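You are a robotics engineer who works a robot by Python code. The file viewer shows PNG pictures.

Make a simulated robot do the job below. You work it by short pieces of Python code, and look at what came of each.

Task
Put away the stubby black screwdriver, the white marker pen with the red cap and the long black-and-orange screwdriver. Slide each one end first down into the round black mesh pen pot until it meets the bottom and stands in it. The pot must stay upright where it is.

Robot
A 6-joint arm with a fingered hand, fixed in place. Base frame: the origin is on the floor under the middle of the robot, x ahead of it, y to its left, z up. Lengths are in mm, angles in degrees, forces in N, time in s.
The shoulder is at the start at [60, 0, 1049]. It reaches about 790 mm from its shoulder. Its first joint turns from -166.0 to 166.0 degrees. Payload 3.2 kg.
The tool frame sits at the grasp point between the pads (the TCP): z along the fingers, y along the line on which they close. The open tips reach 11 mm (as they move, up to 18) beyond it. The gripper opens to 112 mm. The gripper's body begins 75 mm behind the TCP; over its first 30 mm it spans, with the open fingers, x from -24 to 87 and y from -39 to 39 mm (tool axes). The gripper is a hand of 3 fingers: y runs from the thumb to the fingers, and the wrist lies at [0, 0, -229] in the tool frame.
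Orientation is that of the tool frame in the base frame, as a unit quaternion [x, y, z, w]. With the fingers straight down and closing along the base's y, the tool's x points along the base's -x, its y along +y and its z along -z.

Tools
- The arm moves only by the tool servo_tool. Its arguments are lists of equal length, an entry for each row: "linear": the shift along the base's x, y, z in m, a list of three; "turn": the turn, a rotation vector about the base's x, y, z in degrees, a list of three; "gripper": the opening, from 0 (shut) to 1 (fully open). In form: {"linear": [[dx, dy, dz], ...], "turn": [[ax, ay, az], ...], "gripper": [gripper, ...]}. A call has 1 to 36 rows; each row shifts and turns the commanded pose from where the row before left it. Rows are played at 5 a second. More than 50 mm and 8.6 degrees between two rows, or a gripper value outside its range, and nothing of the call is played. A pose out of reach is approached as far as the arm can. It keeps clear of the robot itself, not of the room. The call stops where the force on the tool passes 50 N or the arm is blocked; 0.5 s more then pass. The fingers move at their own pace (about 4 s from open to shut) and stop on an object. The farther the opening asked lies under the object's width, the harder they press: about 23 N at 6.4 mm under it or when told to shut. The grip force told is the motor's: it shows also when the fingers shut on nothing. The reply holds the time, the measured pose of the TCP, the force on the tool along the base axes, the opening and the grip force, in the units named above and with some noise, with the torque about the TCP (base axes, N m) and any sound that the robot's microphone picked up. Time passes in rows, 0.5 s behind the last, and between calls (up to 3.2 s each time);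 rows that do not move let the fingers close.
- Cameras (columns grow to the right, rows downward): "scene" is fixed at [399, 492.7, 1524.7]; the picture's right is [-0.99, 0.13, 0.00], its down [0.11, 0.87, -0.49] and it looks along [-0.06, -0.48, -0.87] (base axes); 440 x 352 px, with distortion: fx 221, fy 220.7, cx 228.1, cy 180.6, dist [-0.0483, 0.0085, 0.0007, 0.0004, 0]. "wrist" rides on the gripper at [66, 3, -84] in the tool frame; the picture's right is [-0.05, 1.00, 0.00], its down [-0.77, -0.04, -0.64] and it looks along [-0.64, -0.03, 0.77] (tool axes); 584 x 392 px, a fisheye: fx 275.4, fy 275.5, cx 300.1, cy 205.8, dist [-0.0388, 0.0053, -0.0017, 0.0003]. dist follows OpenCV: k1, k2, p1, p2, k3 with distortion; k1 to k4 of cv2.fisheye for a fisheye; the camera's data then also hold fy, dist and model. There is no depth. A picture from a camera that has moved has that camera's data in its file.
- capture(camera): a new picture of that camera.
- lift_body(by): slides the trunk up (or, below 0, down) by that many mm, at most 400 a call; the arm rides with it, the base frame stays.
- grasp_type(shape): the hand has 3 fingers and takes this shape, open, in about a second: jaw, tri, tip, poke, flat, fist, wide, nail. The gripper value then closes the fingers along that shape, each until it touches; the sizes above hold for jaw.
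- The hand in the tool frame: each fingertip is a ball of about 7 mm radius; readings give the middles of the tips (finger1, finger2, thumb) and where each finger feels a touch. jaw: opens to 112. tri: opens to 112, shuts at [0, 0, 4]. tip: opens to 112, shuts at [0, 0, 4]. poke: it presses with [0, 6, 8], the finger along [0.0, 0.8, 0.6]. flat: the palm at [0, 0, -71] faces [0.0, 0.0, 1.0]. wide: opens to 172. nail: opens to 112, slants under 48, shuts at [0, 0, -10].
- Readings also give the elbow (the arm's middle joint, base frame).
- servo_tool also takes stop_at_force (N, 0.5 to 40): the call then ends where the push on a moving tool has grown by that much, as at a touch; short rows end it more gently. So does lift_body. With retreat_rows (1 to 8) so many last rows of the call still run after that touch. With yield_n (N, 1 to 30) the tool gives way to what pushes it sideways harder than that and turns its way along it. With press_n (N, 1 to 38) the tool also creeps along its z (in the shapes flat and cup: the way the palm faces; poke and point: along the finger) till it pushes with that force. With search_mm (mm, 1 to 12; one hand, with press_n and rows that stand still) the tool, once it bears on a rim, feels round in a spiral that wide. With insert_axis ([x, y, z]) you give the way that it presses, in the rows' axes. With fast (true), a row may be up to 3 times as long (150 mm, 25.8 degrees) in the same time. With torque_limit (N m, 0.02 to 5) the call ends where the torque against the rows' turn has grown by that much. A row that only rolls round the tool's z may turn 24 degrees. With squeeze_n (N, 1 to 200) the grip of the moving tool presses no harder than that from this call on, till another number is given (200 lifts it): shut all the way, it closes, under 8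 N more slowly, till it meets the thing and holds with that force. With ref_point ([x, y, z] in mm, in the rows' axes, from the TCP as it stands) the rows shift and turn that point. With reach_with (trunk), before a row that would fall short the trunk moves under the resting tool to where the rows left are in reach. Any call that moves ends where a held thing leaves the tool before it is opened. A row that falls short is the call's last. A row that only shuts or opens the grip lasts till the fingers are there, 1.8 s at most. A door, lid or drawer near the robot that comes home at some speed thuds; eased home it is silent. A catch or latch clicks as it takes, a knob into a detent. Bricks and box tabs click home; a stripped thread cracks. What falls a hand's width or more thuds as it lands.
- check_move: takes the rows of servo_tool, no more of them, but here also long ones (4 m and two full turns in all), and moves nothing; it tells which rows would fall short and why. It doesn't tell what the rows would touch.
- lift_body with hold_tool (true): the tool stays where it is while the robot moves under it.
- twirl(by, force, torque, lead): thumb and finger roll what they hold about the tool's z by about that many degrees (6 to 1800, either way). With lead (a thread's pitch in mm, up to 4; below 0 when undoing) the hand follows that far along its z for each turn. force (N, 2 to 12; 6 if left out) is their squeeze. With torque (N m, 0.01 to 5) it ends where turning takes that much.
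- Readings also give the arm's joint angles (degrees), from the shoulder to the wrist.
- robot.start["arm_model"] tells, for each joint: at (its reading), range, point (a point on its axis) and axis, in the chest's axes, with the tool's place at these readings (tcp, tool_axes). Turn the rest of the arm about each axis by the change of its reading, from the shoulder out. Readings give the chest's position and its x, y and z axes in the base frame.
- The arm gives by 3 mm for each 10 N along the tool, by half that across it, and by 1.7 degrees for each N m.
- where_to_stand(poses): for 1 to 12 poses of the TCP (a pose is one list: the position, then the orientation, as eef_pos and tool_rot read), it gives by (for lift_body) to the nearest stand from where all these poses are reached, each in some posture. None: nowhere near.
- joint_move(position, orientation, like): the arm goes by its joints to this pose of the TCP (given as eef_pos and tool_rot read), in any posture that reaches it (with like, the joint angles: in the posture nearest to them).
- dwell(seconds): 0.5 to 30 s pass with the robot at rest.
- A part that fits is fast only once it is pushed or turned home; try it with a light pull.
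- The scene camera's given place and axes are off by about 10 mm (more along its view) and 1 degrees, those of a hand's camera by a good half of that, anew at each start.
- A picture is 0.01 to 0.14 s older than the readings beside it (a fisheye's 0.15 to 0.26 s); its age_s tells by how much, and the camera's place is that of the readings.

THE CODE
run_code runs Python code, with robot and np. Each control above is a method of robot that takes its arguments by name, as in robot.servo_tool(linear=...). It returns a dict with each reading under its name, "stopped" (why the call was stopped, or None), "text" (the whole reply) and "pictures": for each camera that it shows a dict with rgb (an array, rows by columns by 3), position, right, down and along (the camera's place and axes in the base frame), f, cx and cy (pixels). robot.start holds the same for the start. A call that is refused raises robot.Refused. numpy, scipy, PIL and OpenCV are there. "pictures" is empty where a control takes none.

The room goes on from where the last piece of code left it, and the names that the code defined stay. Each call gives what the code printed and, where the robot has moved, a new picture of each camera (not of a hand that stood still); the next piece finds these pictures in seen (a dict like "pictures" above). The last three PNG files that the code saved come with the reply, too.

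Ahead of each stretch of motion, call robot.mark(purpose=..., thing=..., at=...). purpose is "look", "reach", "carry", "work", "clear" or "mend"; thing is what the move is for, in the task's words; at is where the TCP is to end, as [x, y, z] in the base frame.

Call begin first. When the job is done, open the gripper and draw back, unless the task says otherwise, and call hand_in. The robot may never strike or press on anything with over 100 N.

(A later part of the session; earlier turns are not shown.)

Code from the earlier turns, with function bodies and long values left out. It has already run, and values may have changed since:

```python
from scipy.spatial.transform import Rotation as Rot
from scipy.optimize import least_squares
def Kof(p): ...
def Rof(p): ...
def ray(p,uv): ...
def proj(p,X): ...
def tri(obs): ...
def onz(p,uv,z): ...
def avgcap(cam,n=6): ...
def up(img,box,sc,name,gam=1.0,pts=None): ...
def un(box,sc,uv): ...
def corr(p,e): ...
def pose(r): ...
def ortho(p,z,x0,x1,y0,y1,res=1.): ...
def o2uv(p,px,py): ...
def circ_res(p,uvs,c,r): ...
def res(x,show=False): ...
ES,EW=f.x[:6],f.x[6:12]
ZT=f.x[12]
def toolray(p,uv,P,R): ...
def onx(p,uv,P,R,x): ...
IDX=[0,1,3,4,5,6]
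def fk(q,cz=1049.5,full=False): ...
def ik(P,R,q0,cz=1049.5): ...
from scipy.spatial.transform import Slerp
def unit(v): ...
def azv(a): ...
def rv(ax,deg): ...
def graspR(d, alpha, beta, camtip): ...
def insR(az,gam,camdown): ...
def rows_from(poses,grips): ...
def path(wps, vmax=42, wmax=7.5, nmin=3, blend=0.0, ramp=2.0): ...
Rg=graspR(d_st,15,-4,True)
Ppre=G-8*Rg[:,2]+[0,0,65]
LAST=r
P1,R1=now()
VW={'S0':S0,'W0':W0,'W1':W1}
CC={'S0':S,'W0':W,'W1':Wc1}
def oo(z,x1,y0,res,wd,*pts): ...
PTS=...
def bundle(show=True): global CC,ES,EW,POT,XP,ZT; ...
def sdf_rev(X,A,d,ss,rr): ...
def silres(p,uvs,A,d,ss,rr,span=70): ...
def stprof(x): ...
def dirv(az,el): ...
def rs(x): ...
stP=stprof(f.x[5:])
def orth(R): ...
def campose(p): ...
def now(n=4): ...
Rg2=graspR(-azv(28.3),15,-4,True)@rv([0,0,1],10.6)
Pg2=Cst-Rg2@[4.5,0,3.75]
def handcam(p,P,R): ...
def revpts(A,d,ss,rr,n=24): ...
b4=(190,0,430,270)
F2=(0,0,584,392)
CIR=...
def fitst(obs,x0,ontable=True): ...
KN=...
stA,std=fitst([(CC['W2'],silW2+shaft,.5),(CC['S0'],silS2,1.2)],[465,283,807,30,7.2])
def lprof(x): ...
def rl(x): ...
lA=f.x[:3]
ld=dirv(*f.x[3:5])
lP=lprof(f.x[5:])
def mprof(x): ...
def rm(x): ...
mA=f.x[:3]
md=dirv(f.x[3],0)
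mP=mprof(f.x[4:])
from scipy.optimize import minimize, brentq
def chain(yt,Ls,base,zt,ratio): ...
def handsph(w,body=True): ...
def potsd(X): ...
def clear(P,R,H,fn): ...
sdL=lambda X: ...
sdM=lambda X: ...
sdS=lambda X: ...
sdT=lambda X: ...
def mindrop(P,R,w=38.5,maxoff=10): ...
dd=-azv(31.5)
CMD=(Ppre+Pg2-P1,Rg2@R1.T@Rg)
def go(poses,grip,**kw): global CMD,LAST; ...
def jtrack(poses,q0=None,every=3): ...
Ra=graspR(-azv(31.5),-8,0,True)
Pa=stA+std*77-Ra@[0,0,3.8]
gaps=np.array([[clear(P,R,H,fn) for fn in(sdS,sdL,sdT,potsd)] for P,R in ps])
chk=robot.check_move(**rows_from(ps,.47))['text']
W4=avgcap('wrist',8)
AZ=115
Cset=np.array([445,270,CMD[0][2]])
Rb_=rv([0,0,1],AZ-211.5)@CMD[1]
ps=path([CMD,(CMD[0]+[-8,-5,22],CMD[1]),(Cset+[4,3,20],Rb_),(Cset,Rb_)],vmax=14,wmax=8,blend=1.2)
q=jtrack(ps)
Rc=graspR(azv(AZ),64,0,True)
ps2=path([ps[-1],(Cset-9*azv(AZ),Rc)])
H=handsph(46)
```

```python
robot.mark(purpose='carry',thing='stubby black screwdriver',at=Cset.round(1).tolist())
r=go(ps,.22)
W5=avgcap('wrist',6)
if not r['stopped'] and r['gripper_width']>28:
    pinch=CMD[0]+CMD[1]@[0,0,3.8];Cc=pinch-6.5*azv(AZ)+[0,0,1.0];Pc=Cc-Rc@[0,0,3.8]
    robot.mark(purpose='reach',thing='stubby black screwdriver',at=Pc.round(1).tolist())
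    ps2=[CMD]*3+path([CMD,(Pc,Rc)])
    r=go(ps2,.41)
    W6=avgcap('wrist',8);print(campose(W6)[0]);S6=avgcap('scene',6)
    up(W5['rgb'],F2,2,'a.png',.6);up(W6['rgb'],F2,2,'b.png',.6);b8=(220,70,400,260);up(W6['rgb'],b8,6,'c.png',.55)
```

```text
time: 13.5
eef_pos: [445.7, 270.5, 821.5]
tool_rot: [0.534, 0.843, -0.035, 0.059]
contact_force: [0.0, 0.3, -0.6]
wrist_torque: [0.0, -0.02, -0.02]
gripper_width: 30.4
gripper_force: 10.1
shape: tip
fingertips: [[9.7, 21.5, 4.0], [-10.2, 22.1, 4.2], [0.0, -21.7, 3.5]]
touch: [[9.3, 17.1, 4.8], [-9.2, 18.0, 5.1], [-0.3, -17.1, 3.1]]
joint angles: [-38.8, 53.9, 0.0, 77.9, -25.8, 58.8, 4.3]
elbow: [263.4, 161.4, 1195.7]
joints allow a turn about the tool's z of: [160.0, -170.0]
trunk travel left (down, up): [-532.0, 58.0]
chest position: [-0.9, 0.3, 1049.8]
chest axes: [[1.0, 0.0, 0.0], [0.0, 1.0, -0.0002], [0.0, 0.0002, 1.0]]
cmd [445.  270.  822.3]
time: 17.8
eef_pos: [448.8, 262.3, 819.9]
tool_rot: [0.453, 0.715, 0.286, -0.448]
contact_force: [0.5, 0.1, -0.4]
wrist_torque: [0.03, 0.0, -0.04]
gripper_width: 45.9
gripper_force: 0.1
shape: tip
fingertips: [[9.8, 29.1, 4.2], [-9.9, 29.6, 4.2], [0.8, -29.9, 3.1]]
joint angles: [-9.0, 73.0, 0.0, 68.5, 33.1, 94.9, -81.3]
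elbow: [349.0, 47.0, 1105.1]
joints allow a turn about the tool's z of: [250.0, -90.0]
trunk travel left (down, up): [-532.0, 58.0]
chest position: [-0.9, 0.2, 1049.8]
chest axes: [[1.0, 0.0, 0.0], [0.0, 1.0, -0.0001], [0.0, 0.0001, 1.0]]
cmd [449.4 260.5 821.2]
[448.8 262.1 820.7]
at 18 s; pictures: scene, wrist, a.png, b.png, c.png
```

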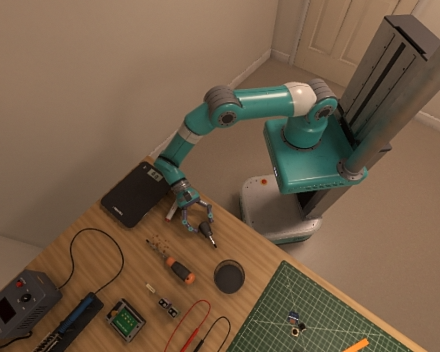

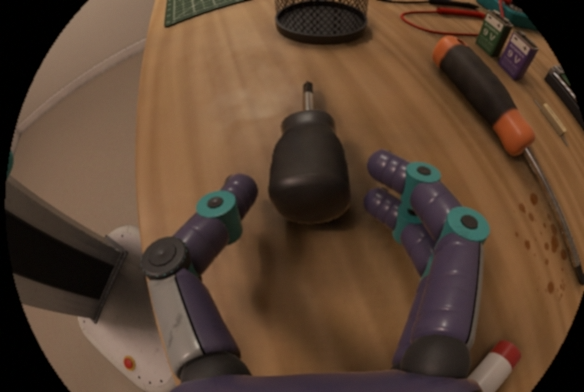

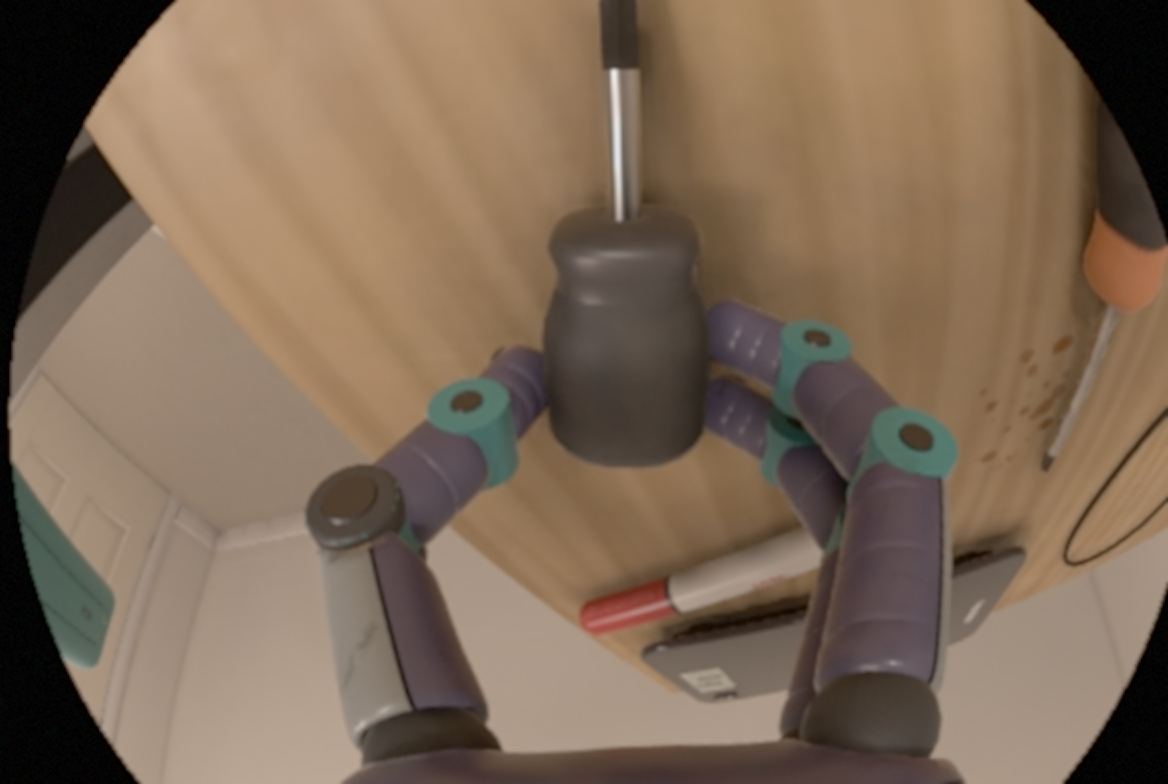

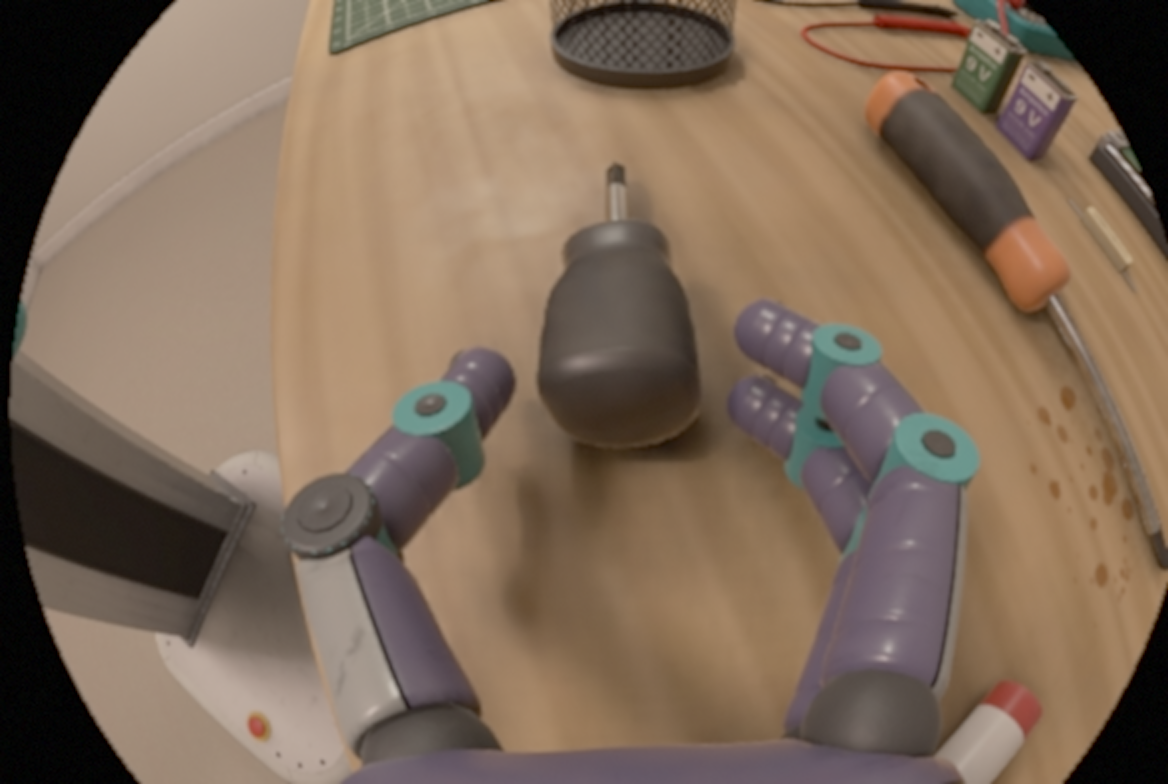

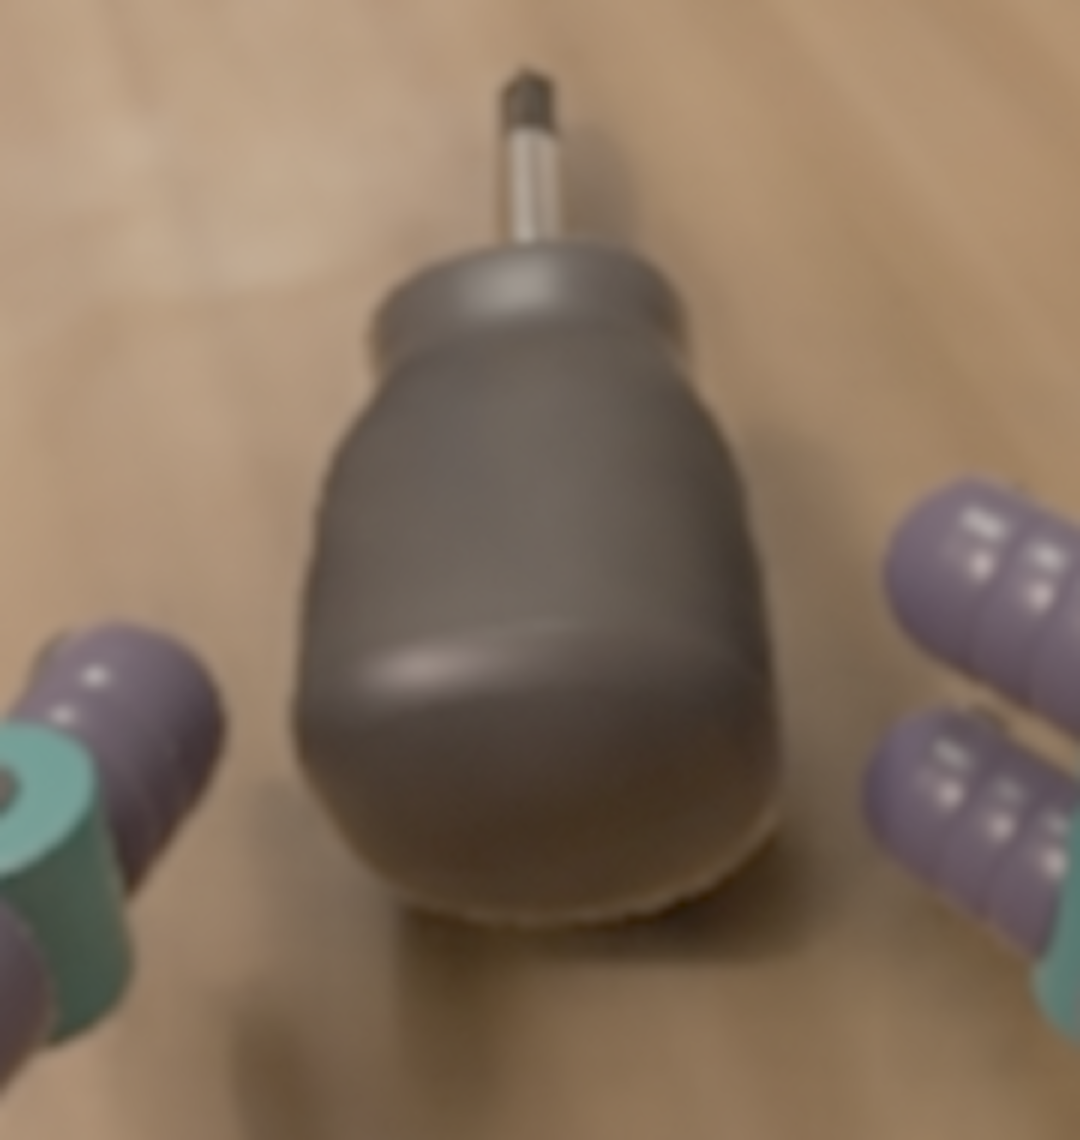

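```python
VW['W5']=W5;VW['W6']=W6
def blob(p,uv,rad=2.2):
    g=p['rgb'][...,2];u,v=uv
    for it in range(4):
        x0,y0=int(round(u)),int(round(v));Y,X=np.mgrid[y0-5:y0+6,x0-5:x0+6];w=np.clip(np.median(g[Y,X])-g[Y,X],0,None)*np.exp(-((X-u)**2+(Y-v)**2)/2/rad**2)
        u,v=(w*X).sum()/w.sum(),(w*Y).sum()/w.sum()
    return u,v
for k,a,b in[('s1',(1062,344),(1067,398)),('s3',(1026,356),(1044,416)),('s7',(1031,371),(1062,428)),('s6',(984,392),(1034,469)),('s2',(991,406),(1055,489)),('s5',(989,457),(1101,574))]:
    PTS[k][0]['W5']=blob(W5,un(F2,2,a));PTS[k][0]['W6']=blob(W6,un(F2,2,b))
PTS['ltip'][0]['W5']=un(F2,2,(1045,471));PTS['fuse'][0]['W6']=un(F2,2,(1109,237))
CIR+=[('W6','footlow',[un(F2,2,x) for x in[(580,77),(610,84),(645,87),(680,85),(710,78)]])]
Pv,Rv=campose(W6);KN+=[('W6',Pv+Rv@np.array(t),un(b8,6,uv),1.2) for t,uv in zip([[9.8,30,4.3],[-9.8,30,4.3],[0,-30.2,3.3]],[(976,572),(948,790),(130,714)])]
bundle(False)
for v,X,uv,sg in KN[-3:]: print(v,proj(CC[v],X)[0]-uv)
sil6=[un(b8,6,x) for x in[(527,68),(366,340),(385,292),(440,258),(490,246),(590,243),(645,258),(680,300),(692,355),(700,402),(742,470),(765,590),(780,710),(782,795),(740,860),(660,905),(560,922),(460,913),(380,885),(325,815),(293,735),(300,620),(320,495),(350,425)]]
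sil5=[un(F2,2,x) for x in[(549,243),(560,221),(590,208),(660,207),(690,218),(701,240),(697,275),(706,310),(710,350),(707,400),(702,437),(675,458),(630,466),(585,460),(555,440),(547,400),(543,340),(549,302),(556,275),(608,75),(640,75),(614,200),(641,200)]]
def rs2(x):
    A=x[:3];d=dirv(*x[3:5]);ss,rr=stprof(x[5:13]);r=[]
    r+=list(np.array(silres(CC['W5'],sil5,A,d,ss,rr))/.5)+list(np.array(silres(CC['W6'],sil6,A,d,ss,rr))/.5)
    r+=list((proj(CC['W5'],A+d*x[13])[0]-un(F2,2,(622,69)))/1)+list((proj(CC['W6'],A+d*x[13])[0]-un(b8,6,(533,138)))/1)+list((proj(CC['W6'],A)[0]-un(b8,6,(527,71)))/1)
    r.append((x[12]-11)/1.5);r.append((x[13]-15)/1.);return np.array(r)
f=least_squares(rs2,[413,338,808,295,7,93,49,13,12,16,17,16.5,11,15],diff_step=1e-4,max_nfev=30);print(f.x,f.fun)
stA=f.x[:3];std=dirv(*f.x[3:5]);stP=stprof(f.x[5:13]);LS=f.x[5];print('end',stA+std*LS)
for t in[[9.8,22,4.3],[-9.8,22,4.3],[0,-22,3.3]]:
    v=Pv+Rv@t-stA;print('from end',round(LS-v@std,1),'above axis',round((v-std*(v@std))[2],1),'lateral',round(v@Rv[:,1],1))
```

```text
ES [1.24, 2.84, 3.48, -0.33, 0.29, 0.51] EW [-5.53, 3.98, -7.53, -0.3, -0.06, 0.09] ZT 801.0034559783307 POT [387.2 437.3  95.8  40.6   6.6] sd [3.3 3.6 2.6 0.3 0.3 0.2 0.6 0.6 0.8 0.2 0.2 0.2 0.8 0.6 0.9 0.5 0.3 0.5] rms 0.7881155697394159
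[[0.0, 0.0, 0.0, -0.0, 0.0, 0.0], [-0.4, -0.08, 0.2, -0.27, -0.0, -0.01], [0.12, 0.52, -0.43, 0.37, -0.71, 0.11], [-0.28, -0.57, 0.58, 0.15, -0.02, -0.0], [0.75, 0.95, -0.18, -0.05, 0.09, 0.05], [-0.12, -0.44, -0.16, -0.12, 0.12, -0.18]]
W6 [-0.5 -0.6]
W6 [-1.4 -0.2]
W6 [-0.9  0.9]
[414.6 340.4 807.8 293.7   7.1  94.   49.3  14.   13.1  17.2  17.2  17.9
  10.9  14.9] [-0.8 -0.6 -0.   0.8  1.3  0.8  1.6  1.8  1.5  2.1  2.9  1.7 -1.3 -0.5
 -0.2 -1.6 -1.8 -0.9 -1.  -1.6  0.1 -2.9  0.5 -0.3  2.2  2.3 -0.  -1.5
 -1.4 -0.3 -1.5 -2.7 -1.5 -1.7 -2.2 -3.  -1.3 -0.3  0.1  0.3  0.3  0.7
 -0.7  0.2  1.9  1.2  2.2 -0.3 -0.4  0.9  1.6  1.6 -0.2 -0.1 -0.1]
end [452.2 255.1 819.5]
from end 15.4 above axis 10.1 lateral 19.7
from end 9.1 above axis -8.3 lateral 19.7
from end 10.2 above axis 1.0 lateral -24.3
at 18 s; pictures: none, as the robot has not moved
```

```python
r=go([CMD]*3,.2,squeeze_n=10)
W7=avgcap('wrist',8);up(W7['rgb'],b8,6,'c.png',.55);print(campose(W7)[0])
```

```text
time: 19.3
eef_pos: [448.6, 262.4, 819.7]
tool_rot: [0.455, 0.716, 0.285, -0.447]
contact_force: [-0.1, -0.4, 0.2]
mean force: [-0.07, -0.06, -0.04]
wrist_torque: [0.02, 0.0, -0.03]
gripper_width: 31.0
gripper_force: 9.8
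shape: tip
fingertips: [[10.4, 20.5, 3.5], [-9.6, 21.1, 4.0], [-0.5, -22.0, 3.4]]
touch: [[9.0, 16.1, 4.0], [-7.9, 17.0, 3.0], [1.2, -17.9, 3.7]]
joint angles: [-9.0, 72.9, 0.0, 68.6, 33.1, 94.9, -81.3]
elbow: [349.0, 47.0, 1105.1]
joints allow a turn about the tool's z of: [250.0, -90.0]
trunk travel left (down, up): [-532.0, 58.0]
chest position: [-0.9, 0.2, 1049.8]
chest axes: [[1.0, 0.0, 0.0], [0.0, 1.0, -0.0001], [0.0, 0.0001, 1.0]]
cmd [449.4 260.5 821.2]
[448.5 262.2 820.6]
at 19 s; pictures: scene, wrist, c.png
```

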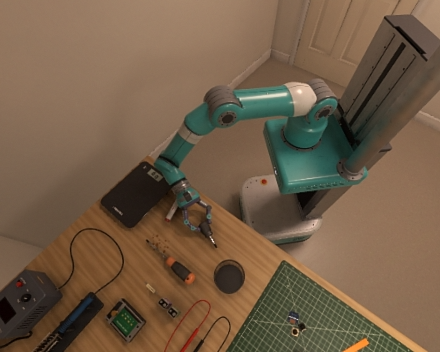

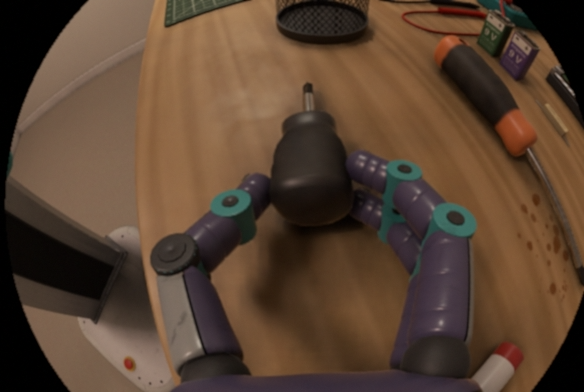

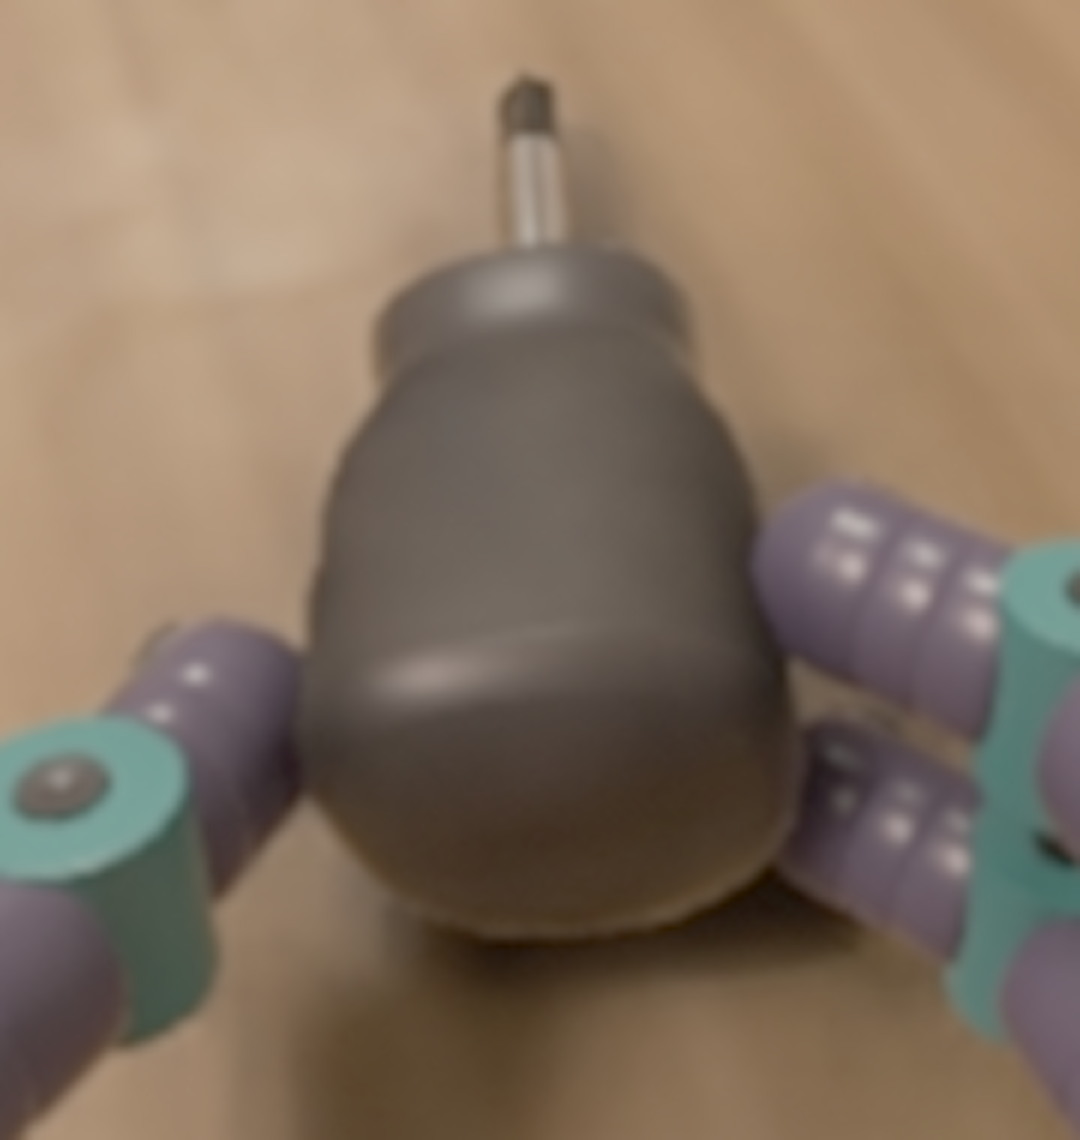

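```python
c7=corr(W7,EW);P7,R7=campose(W7)
for n,uv,x in [('f1 dist',(403,169),18.2),('f1 mid',(455,219),19.3),('th dist',(230,201),8.5),('th mid',(172,248),13)]: print(n,onx(c7,uv,P7,R7,x))
print(chain(21,(42,29.5,20.8),np.array([21,-77.5]),4.4,.55),chain(22,(41,30.5,20.8),np.array([21,-77.5]),3.3,.3))
sil7=[un(b8,6,x) for x in[(526,72),(371,345),(392,295),(445,262),(495,251),(590,247),(650,262),(685,305),(697,360),(706,407),(750,480),(791,715),(793,805),(750,870),(670,918),(570,936),(470,927),(390,898),(333,828),(298,745),(306,625),(326,500),(355,430)]]
def rs3(x):
    A=x[:3];d=dirv(*x[3:5]);r=list(np.array(silres(c7,sil7,A,d,*stP))/.6)
    r+=list((proj(c7,A+d*15)[0]-un(b8,6,(533,143)))/1)+list((proj(c7,A)[0]-un(b8,6,(526,75)))/.7)+[(x[4]-7.1)/.7,(x[2]-807.9)/.5];return np.array(r)
f=least_squares(rs3,[414.6,340.4,807.8,293.7,7.1],diff_step=1e-4);print(f.x)
a_t=R7.T@(f.x[:3]-P7);d_t=R7.T@dirv(*f.x[3:5]);print('tip in tool',a_t,'end',a_t+LS*d_t,np.round(d_t,3).tolist())
ZF=ZT+2.5
def inspose(a,d,az,tip,top):
    # tool pose that puts the low end at tip and the axis toward top, with the fingers heading az
    R=Rot.align_vectors([[0,0,1],azv(az)],[d,[0,0,1]],weights=[np.inf,1])[0].as_matrix()
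    R=Rot.align_vectors([unit(top-tip)],[[0,0,1]])[0].as_matrix()@R;return tip-R@a,R
PC=np.array([POT[0],POT[1],ZF])
def drop(P,R,H,m=0):
    hs=np.arange(-8,30,.5);X=P+H[:,:3]@R.T;ok=(potsd(X[None]+hs[:,None,None]*[0,0,1])-H[:,3]).min(1)>m
    return hs[min(np.where(~ok)[0].max()+1,len(hs)-1)] if (~ok).any() else -8
Hc=handsph(28.5,False);Ho=handsph(34,False)
for u in range(25,385,45):
    out=[]
    for off in(0,3,6,9):
      for ox in(-3,0,3):
        P,R=inspose(a_t,d_t,115,PC-8*azv(u),PC+off*azv(u)+ox*azv(u+90)+[0,0,84]);out.append((drop(P,R,Hc),drop(P,R,Ho),off,ox))
    print(u,np.array(sorted(out)[:3]).tolist())
```

```text
f1 dist [ 18.2  32.4 -13.3]
f1 mid [ 19.3  40.2 -41. ]
th dist [  8.5 -29.3 -15.5]
th mid [ 13.  -41.5 -42.4]
[[ 21.  -77.5]
 [ 41.1 -40.6]
 [ 33.8 -12. ]
 [ 21.    4.4]] [[ 21.  -77.5]
 [ 43.1 -43. ]
 [ 33.5 -14. ]
 [ 22.    3.3]]
[414.  339.  807.9 294.2   7. ]
tip in tool [25.4  1.3 81.3] end [-5.2 -0.1 -7.6] [-0.326, -0.015, -0.945]
25 [[5.5, 5.5, 0.0, 3.0], [6.5, 8.0, 0.0, 0.0], [8.0, 10.5, 0.0, -3.0]]
70 [[4.0, 5.0, 3.0, 3.0], [5.0, 8.0, 3.0, 0.0], [5.5, 8.5, 6.0, 3.0]]
115 [[4.0, 7.0, 3.0, -3.0], [4.5, 6.5, 0.0, -3.0], [4.5, 7.5, 6.0, -3.0]]
160 [[7.5, 9.0, 0.0, -3.0], [9.0, 10.0, 3.0, -3.0], [10.5, 12.5, 0.0, 0.0]]
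205 [[12.0, 12.5, 0.0, -3.0], [13.0, 14.5, 0.0, 0.0], [14.0, 16.5, 0.0, 3.0]]
250 [[13.5, 13.0, 0.0, 3.0], [13.5, 14.5, 0.0, 0.0], [14.0, 16.0, 0.0, -3.0]]
295 [[9.5, 10.5, 0.0, 3.0], [12.0, 11.0, 3.0, 3.0], [12.0, 13.0, 0.0, 0.0]]
340 [[5.5, 8.0, 0.0, 3.0], [9.0, 9.0, 3.0, 0.0], [9.0, 10.0, 0.0, 0.0]]
at 19 s; pictures: none, as the robot has not moved
```

```python
def handsph(w,body=True):
    out=[];yt=w/2+7.3
    for x,sg,Ls,zt in[(9.8,1,(42,29.,21.),4.2),(-9.8,1,(42,29.,21.),4.2),(0,-1,(41,29.5,20.5),3.3)]:
        J=chain(yt-.5*sg,Ls,np.array([21,-77.5]),zt,.45 if sg>0 else 0.02)
        for k,rad in enumerate((9,7.6,7.)):
            for t in np.linspace(0,1,9):p=J[k]+(J[k+1]-J[k])*t;out.append([x,sg*p[0],p[1],rad])
        for k,hl,rad in((2,8.3,6.8),(1,9.5 if sg>0 else 13,7.5 if sg>0 else 8.5)):
            for a in np.arange(0,6.28,.7):
                for e in(-1,1): out.append([x+e*(hl-1),sg*(J[k][0]+(rad-1)*np.cos(a)),J[k][1]+(rad-1)*np.sin(a),1])
    if body:
        for z in(-95,-115): 
            for y in(-15,0,15): out.append([0,y,z,25])
        for z in(-135,-160,-190): out.append([0,0,z,36])
        out+=[[0,0,-229,50],[72,0,-97,20],[45,0,-105,10],[-35,0,-105,20]]
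    return np.array(out)
print(chain(21,(42,29.,21),np.array([21,-77.5]),4.2,.45),chain(22,(41,29.5,20.5),np.array([21,-77.5]),3.3,.02))
Hc=handsph(28.5,False);Ho=handsph(34,False)
for u in range(25,130,15):
  for tb in(5,8):
    out=[]
    for off in(2,4,6,8,10):
      for ox in range(-4,7,2):
        P,R=inspose(a_t,d_t,115,PC-tb*azv(u),PC+off*azv(u)+ox*azv(u+90)+[0,0,84]);out.append((drop(P,R,Hc),drop(P,R,Ho),off,ox))
    print(u,tb,np.array(sorted(out,key=lambda t:t[0]+t[1])[:3]).tolist())
```

```text
[[ 21.  -77.5]
 [ 41.2 -40.7]
 [ 33.3 -12.8]
 [ 21.    4.2]] [[ 21.  -77.5]
 [ 42.2 -42.4]
 [ 30.5 -15.4]
 [ 22.    3.3]]
25 5 [[2.0, 4.0, 2.0, 6.0], [3.0, 4.0, 2.0, 4.0], [4.0, 5.0, 2.0, 2.0]]
25 8 [[3.5, 5.5, 2.0, 6.0], [4.0, 5.5, 2.0, 4.0], [4.5, 5.5, 2.0, 2.0]]
40 5 [[3.0, 3.5, 2.0, 6.0], [2.0, 5.0, 4.0, 6.0], [3.5, 4.0, 2.0, 4.0]]
40 8 [[2.0, 2.5, 2.0, 6.0], [2.0, 3.5, 2.0, 4.0], [3.5, 4.0, 2.0, 2.0]]
55 5 [[2.5, 2.5, 4.0, 4.0], [2.5, 2.5, 4.0, 6.0], [1.0, 5.0, 6.0, 6.0]]
55 8 [[1.5, 2.0, 4.0, 6.0], [1.0, 4.0, 4.0, 4.0], [2.5, 4.0, 2.0, 2.0]]
70 5 [[0.0, 3.5, 8.0, 6.0], [1.5, 2.5, 6.0, 4.0], [3.0, 3.0, 6.0, 6.0]]
70 8 [[0.5, 3.5, 6.0, 4.0], [1.5, 2.5, 6.0, 6.0], [2.0, 3.0, 4.0, 2.0]]
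85 5 [[0.0, 4.0, 10.0, 4.0], [0.5, 4.5, 8.0, 2.0], [2.0, 3.0, 8.0, 4.0]]
85 8 [[1.5, 2.0, 6.0, 2.0], [1.0, 3.0, 8.0, 4.0], [2.0, 3.5, 4.0, 0.0]]
100 5 [[-1.0, 3.0, 8.0, 0.0], [3.0, 3.0, 6.0, 0.0], [0.5, 5.5, 10.0, 0.0]]
100 8 [[0.0, 4.0, 8.0, 0.0], [2.0, 2.5, 6.0, 0.0], [1.5, 5.0, 4.0, -2.0]]
115 5 [[-0.5, 3.0, 8.0, -2.0], [0.0, 3.5, 10.0, -2.0], [2.5, 3.5, 6.0, -2.0]]
115 8 [[-1.0, 3.0, 8.0, -2.0], [2.0, 3.0, 6.0, -2.0], [1.0, 4.0, 10.0, -2.0]]
at 19 s; pictures: none, as the robot has not moved
```

```python
U=100
Pi,Ri=inspose(a_t,d_t,115,PC-8*azv(U),PC+7*azv(U)+[0,0,84]);print(Pi,Ri[:,2])
def mid(Ra,Rb,t): return Slerp([0,1],Rot.from_matrix([Ra,Rb]))(t).as_matrix()
ps=path([CMD,(CMD[0]+[0,0,50],mid(CMD[1],Ri,.15)),(np.array([425,330,985.]),mid(CMD[1],Ri,.7)),(Pi+[0,0,106],Ri)],vmax=26,wmax=6,blend=1.5)
O=revpts(a_t,d_t,*stP,n=10);H=handsph(29)
g=np.array([[potsd(P+O@R.T).min(),clear(P,R,H,potsd),clear(P,R,H,sdM),(P+O@R.T)[:,2].min()-ZT] for P,R in ps]);print(g.T)
jtrack(ps);chk=robot.check_move(**rows_from(ps+[(Pi,Ri)],.2))['text'];print(chk)
if chk.startswith('every') and g[:,:3].min()>8:
    robot.mark(purpose='carry',thing='stubby black screwdriver',at=Pi.round(1).tolist())
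    r=go(ps,.2);W8=avgcap('wrist',8);print(campose(W8)[0]);b9=(190,0,430,240)
    def ring(h,rad=None,n=48): a=np.linspace(0,2*np.pi,n,endpoint=False);rad=rad or POT[3];return np.c_[POT[0]+rad*np.cos(a),POT[1]+rad*np.sin(a),np.full(n,ZT+h)]
    up(W8['rgb'],b9,5,'a.png',.55,pts=proj(corr(W8,EW),np.vstack([ring(POT[2]),ring(POT[4])])))
```

```text
[387.1 442.  887.7] [-0.1  0.1 -1. ]
[[ 61.5  61.3  61.1  61.6  62.8  64.1  64.7  64.5  64.3  64.6  65.2  66.2
   67.   67.7  68.4  69.   69.4  69.7  70.   70.1  69.9  69.2  65.8  59.2
   49.5  39.3  29.1  19.4  11.4  12.3  21.5  30.4  33.2]
 [129.5 129.9 131.3 133.2 133.3 130.7 126.6 121.2 115.1 109.3 104.2  99.9
   96.3  93.6  91.8  90.8  90.7  91.3  92.7  94.7  97.2  99.7  99.8  94.9
   88.4  83.3  80.3  79.6  79.2  80.5  83.5  86.3  87.1]
 [ 11.2  14.1  23.1  36.   49.8  64.   71.4  79.2  87.5  96.5 106.  116.1
  126.  136.3 145.7 153.6 161.4 169.4 177.9 186.8 196.  205.6 214.6 223.9
  234.  244.6 255.8 267.3 279.1 290.3 297.4 303.1 305. ]
 [ -0.9   1.9  10.3  20.9  31.6  41.2  49.3  56.   61.6  65.8  69.8  73.6
   77.3  80.8  84.   87.2  90.4  93.6  96.9 100.3 103.9 107.4 109.4 109.7
  108.6 107.5 106.7 106.3 106.3 106.6 107.3 108.  108.3]]
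[[ -8.9  72.9  68.5  33.   94.8 -81. ]
 [ -8.4  65.6  79.5  40.2  88.1 -72.1]
 [ -9.   55.4  93.   50.8  78.  -57.3]
 [-12.2  46.5 103.3  62.   66.5 -40.5]
 [-17.   38.2 109.7  70.   54.1 -19. ]
 [-22.8  31.2 111.3  69.2  41.4  11.3]
 [-29.   26.9 107.9  50.8  33.3  55.5]
 [-34.4  26.   99.6  20.6  38.  102.9]
 [-40.5  30.5  86.4   0.1  52.2 135.3]
 [-45.6  39.7  67.2 -11.9  72.6 154.6]
 [-48.8  56.   34.5 -23.8 103.3 163.8]] [-49.6  66.   13.9 -31.5 120.3 162.8] max step [ 2.2  9.9 20.6 10.5 17.1 16.9] err 4.9
would fall short: row 31, 32 (row 31: the arm is stretched; short by 3.0 mm and 1.0 degrees; another posture of the arm reaches the last pose; with reach_with the robot looks for a place from which the rows are in reach)
fingertips at the last pose, as now bent (base frame): [[373.0, 425.0, 882.0], [363.0, 443.0, 886.0], [406.0, 454.0, 883.0]]
at 19 s; pictures: scene, wrist
```

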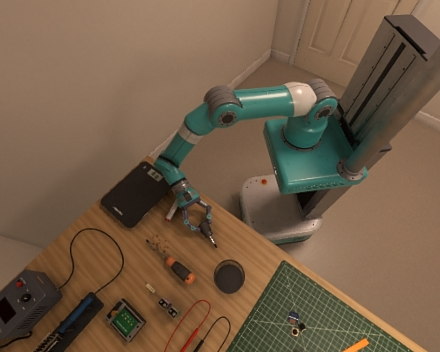

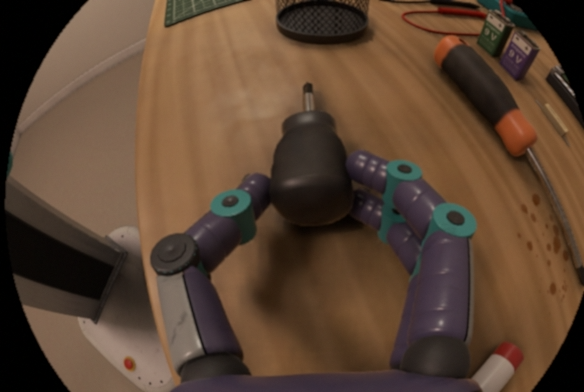

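```python
qg=np.array([-48,50,0,60,-15,80,160.])
for az in(105,115,120,125,135):
    U=az-15;P,R=inspose(a_t,d_t,az,PC-8*azv(U),PC+7*azv(U)+[0,0,84])
    print(az,ik(P,R,qg),ik(P+[0,0,30],R,qg))
HAZ=122;U=HAZ-15
Pi,Ri=inspose(a_t,d_t,HAZ,PC-8*azv(U),PC+7*azv(U)+[0,0,84])
th=PC+[0,-5,108];Ph,Rh=inspose(a_t,d_t,HAZ,th,th+[-4,-14,84])
ps=path([CMD,(CMD[0]+[0,0,55],mid(CMD[1],Rh,.15)),(np.array([425,330,985.]),mid(CMD[1],Rh,.65)),(Ph,Rh)],vmax=26,wmax=6.5,blend=1.5)
g=np.array([[potsd(P+O@R.T).min(),clear(P,R,H,potsd),clear(P,R,H,sdM),(P+O@R.T)[:,2].min()-ZT] for P,R in ps]);print(g.min(0),len(ps))
q=jtrack(ps);ps2=path([(Ph,Rh),(Pi+[0,0,30],Ri),(Pi,Ri)],vmax=14);jtrack(ps2,q)
print(Rh,CMD[1])
```

```text
105 (array([-49.3,  82.3,   0. ,   2. , -29.9, 117.4, 172. ]), np.float64(13.033542349572729)) (array([-49.6,  79.2,   0. ,   2. , -32. , 120.5, 172. ]), np.float64(8.949557250850603))
115 (array([-49.3,  66.2,   0. ,  36.4, -17.1,  91.6, 172. ]), np.float64(3.7312592459624883)) (array([-49.6,  63.3,   0. ,  35.9, -19. ,  95. , 172. ]), np.float64(0.19953491917654503))
120 (array([-49.6,  65.7,   0. ,  37.5, -17.1,  90.9, 168.1]), np.float64(1.8836954295426482e-13)) (array([-49.6,  64.9,   0. ,  32.8, -20.3,  98.2, 166. ]), np.float64(1.6692598039292688e-11))
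125 (array([-49.6,  67.3,   0. ,  34.3, -18.5,  94.1, 162.1]), np.float64(2.849451013196128e-13)) (array([-49.6,  66.9,   0. ,  28.6, -22.1, 102.2, 159.7]), np.float64(8.273299870899605e-14))
135 (array([-49.7,  71.4,   0. ,  25.7, -22.3, 102.2, 149.6]), np.float64(2.722992854550401e-13)) (array([-49.7,  73.9,   0. ,  13.9, -28.6, 114.9, 144.9]), np.float64(0.8352376086105447))
[15.9 77.1 11.2 -0.9] 29
[[ -8.9  72.9  68.5  33.   94.8 -81. ]
 [ -8.5  65.6  78.   38.2  90.1 -69.6]
 [ -9.3  55.6  89.5  46.   82.2 -50.7]
 [-12.4  47.2  97.9  53.8  72.6 -29.2]
 [-16.7  39.4 102.6  57.7  63.1  -3.3]
 [-21.6  33.1 103.   54.4  55.   28.7]
 [-26.8  29.6  98.9  42.9  51.4  65.4]
 [-33.   30.5  92.2  29.4  52.3 100.8]
 [-38.1  34.3  82.   16.5  60.1 131.2]
 [-41.7  40.   69.6   7.7  71.7 152.9]] [-42.   40.6  68.4   7.1  72.9 154.7] max step [ 2.1  3.6  4.5  4.6  4.3 12.4] err 0.0
[[-42.   40.6  68.4   7.1  72.9 154.7]
 [-44.7  46.9  60.2  -1.5  77.9 160.1]
 [-48.6  59.9  41.  -15.6  92.1 164.3]
 [-49.6  66.2  35.9 -17.9  92.9 165.5]] [-49.6  66.3  36.3 -17.6  92.1 165.7] max step [1.4 5.8 9.3 5.1 6.9 2.5] err 0.0
[[ 0.6 -0.8 -0.1]
 [-0.7 -0.6  0.4]
 [-0.4 -0.1 -0.9]] [[-0.2  0.9 -0.4]
 [ 0.4  0.4  0.8]
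 [ 0.9  0.  -0.4]]
at 19 s; pictures: none, as the robot has not moved
```

```python
HAZ=25;U=HAZ-15
Pi,Ri=inspose(a_t,d_t,HAZ,PC-8*azv(U),PC+7*azv(U)+[0,0,84])
Ph,Rh=Pi+[0,-3,107],Ri
ps=path([CMD,(CMD[0]+[0,0,55],mid(CMD[1],Rh,.1)),(np.array([425,330,988.]),mid(CMD[1],Rh,.62)),(Ph,Rh)],vmax=26,wmax=6.5,blend=1.5)
g=np.array([[potsd(P+O@R.T).min(),clear(P,R,H,potsd),clear(P,R,H,sdM),(P+O@R.T)[:,2].min()-ZT] for P,R in ps]);print(g.T,len(ps))
q=jtrack(ps);chk=robot.check_move(**rows_from(ps+[(Pi,Ri)],.2))['text'];print(chk)
def ring(h,rad=None,n=48): a=np.linspace(0,2*np.pi,n,endpoint=False);rad=rad or POT[3];return np.c_[POT[0]+rad*np.cos(a),POT[1]+rad*np.sin(a),np.full(n,ZT+h)]
if chk.startswith('every') and g[:,:3].min()>8 and len(ps)<26:
    robot.mark(purpose='carry',thing='stubby black screwdriver',at=Pi.round(1).tolist())
    r=go(ps,.2);W8=avgcap('wrist',8);print(campose(W8)[0]);b9=(190,0,430,240)
    up(W8['rgb'],b9,5,'a.png',.55,pts=proj(corr(W8,EW),np.vstack([ring(POT[2]),ring(POT[4])])))
```

```text
[[ 61.5  61.8  62.9  62.6  60.7  57.2  53.7  50.7  48.1  45.7  44.2  43.9
   42.2  37.3  29.2  20.6  15.5  16.9  24.1  30.8  32.8]
 [129.5 129.  127.8 123.7 117.1 108.6 101.   95.3  91.8  90.5  91.4  94.4
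   95.3  93.6  89.8  87.2  86.8  84.2  84.6  86.7  87.7]
 [ 11.2  16.1  34.1  59.   82.4 103.1 123.3 143.8 164.7 181.8 194.9 207.7
  219.  229.  238.5 248.4 259.  270.2 282.1 291.5 294.7]
 [ -0.9   5.2  23.3  42.7  57.2  65.8  73.1  80.4  87.5  94.6 102.  109.5
  114.7 116.6 115.3 113.1 111.4 110.2 109.5 109.3 109.3]] 21
[[ -8.9  72.9  68.5  33.   94.8 -81. ]
 [-10.8  64.9  69.3  26.1  96.2 -81.8]
 [-16.6  57.4  66.7  16.6  96.3 -83.5]
 [-23.4  51.6  62.8   6.5  96.3 -85.5]
 [-30.8  47.3  58.2  -4.2  96.6 -88. ]
 [-40.5  46.6  54.2 -13.6  92.6 -88.4]
 [-50.4  48.3  49.4 -24.2  88.9 -88.7]] [-53.5  49.2  47.5 -28.   87.9 -89. ] max step [3.4 3.6 1.7 3.7 1.6 0.9] err 0.0
every row is in reach
fingertips at the last pose, as now bent (base frame): [[374.0, 452.0, 882.0], [391.0, 462.0, 885.0], [403.0, 419.0, 883.0]]
time: 23.7
eef_pos: [390.6, 435.5, 994.5]
tool_rot: [-0.236, 0.968, 0.041, 0.073]
contact_force: [0.4, 0.7, -1.2]
wrist_torque: [0.05, -0.05, -0.01]
gripper_width: 30.6
gripper_force: 10.3
shape: tip
fingertips: [[10.4, 20.5, 3.5], [-9.6, 21.1, 4.0], [-0.5, -22.0, 3.4]]
touch: [[9.2, 14.0, 4.3], [-8.1, 17.2, 2.9], [1.2, -18.3, 3.5]]
joint angles: [-53.6, 49.4, 0.0, 47.3, -27.7, 88.0, -89.3]
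elbow: [202.9, 196.8, 1215.6]
joints allow a turn about the tool's z of: [260.0, -80.0]
trunk travel left (down, up): [-532.0, 58.0]
chest position: [-0.8, 0.3, 1049.8]
chest axes: [[1.0, 0.0, -0.0001], [0.0, 1.0, -0.0002], [0.0001, 0.0002, 1.0]]
cmd [392.  434.4 994.7]
[389.9 436.7 994.9]
at 24 s; pictures: scene, wrist, a.png
```

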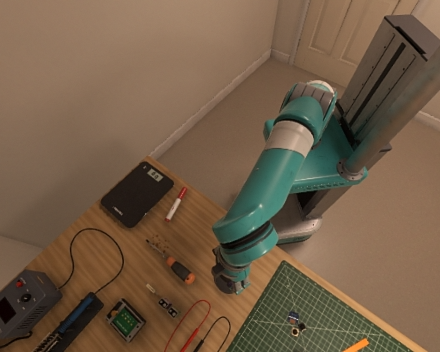

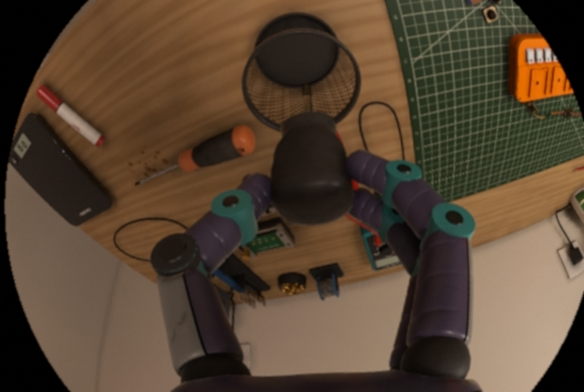

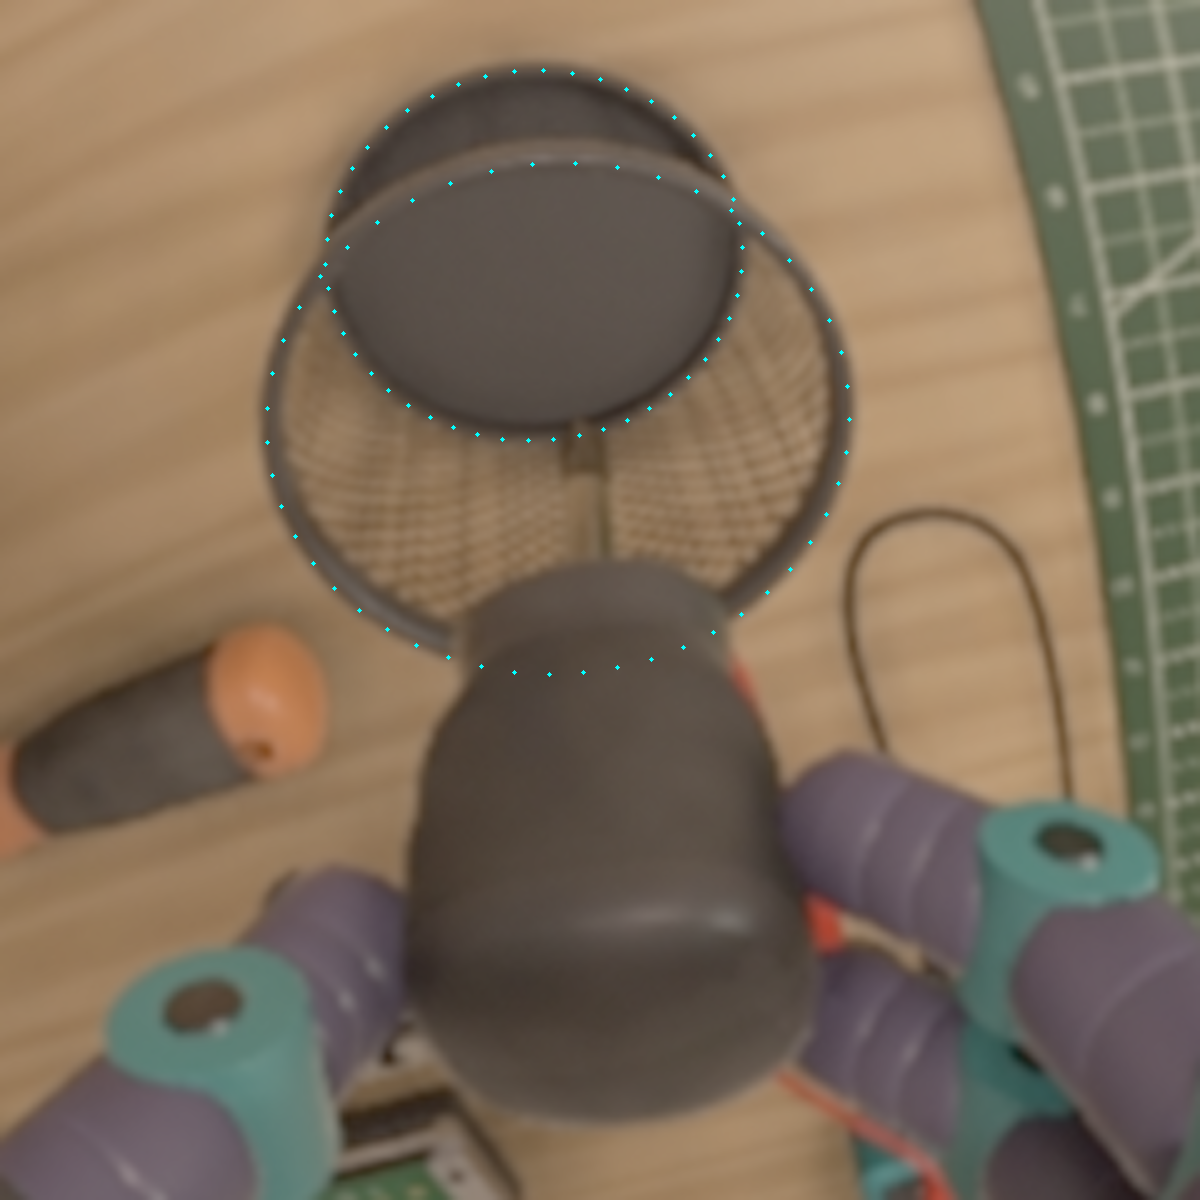

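```python
r=go(path([CMD,(Pi+[0,0,20],Ri)],vmax=15),.2);W9=avgcap('wrist',8);print(campose(W9)[0]);b10=(170,10,450,290)
up(W9['rgb'],b10,4,'a.png',.55,pts=proj(corr(W9,EW),np.vstack([ring(POT[2]),ring(POT[4])])));up(W9['rgb'],b10,4,'b.png',.55)
```

```text
time: 25.8
eef_pos: [390.6, 438.9, 907.9]
tool_rot: [-0.236, 0.968, 0.04, 0.073]
contact_force: [-0.3, 0.2, -1.1]
wrist_torque: [0.01, 0.01, 0.04]
gripper_width: 31.0
gripper_force: 9.8
shape: tip
fingertips: [[10.4, 20.5, 3.5], [-9.6, 21.1, 4.0], [-0.5, -22.0, 3.4]]
touch: [[9.1, 15.0, 4.7], [-7.3, 16.9, 2.6], [0.7, -18.1, 2.7]]
joint angles: [-53.7, 53.3, 0.0, 58.5, -21.0, 69.1, -81.9]
elbow: [213.0, 207.9, 1199.0]
joints allow a turn about the tool's z of: [250.0, -90.0]
trunk travel left (down, up): [-532.0, 58.0]
chest position: [-0.9, 0.3, 1049.8]
chest axes: [[1.0, 0.0, 0.0], [0.0, 1.0, -0.0002], [0.0, 0.0002, 1.0]]
cmd [392.  437.4 907.7]
[392.3 438.6 906.7]
at 26 s; pictures: scene, wrist, a.png, b.png
```

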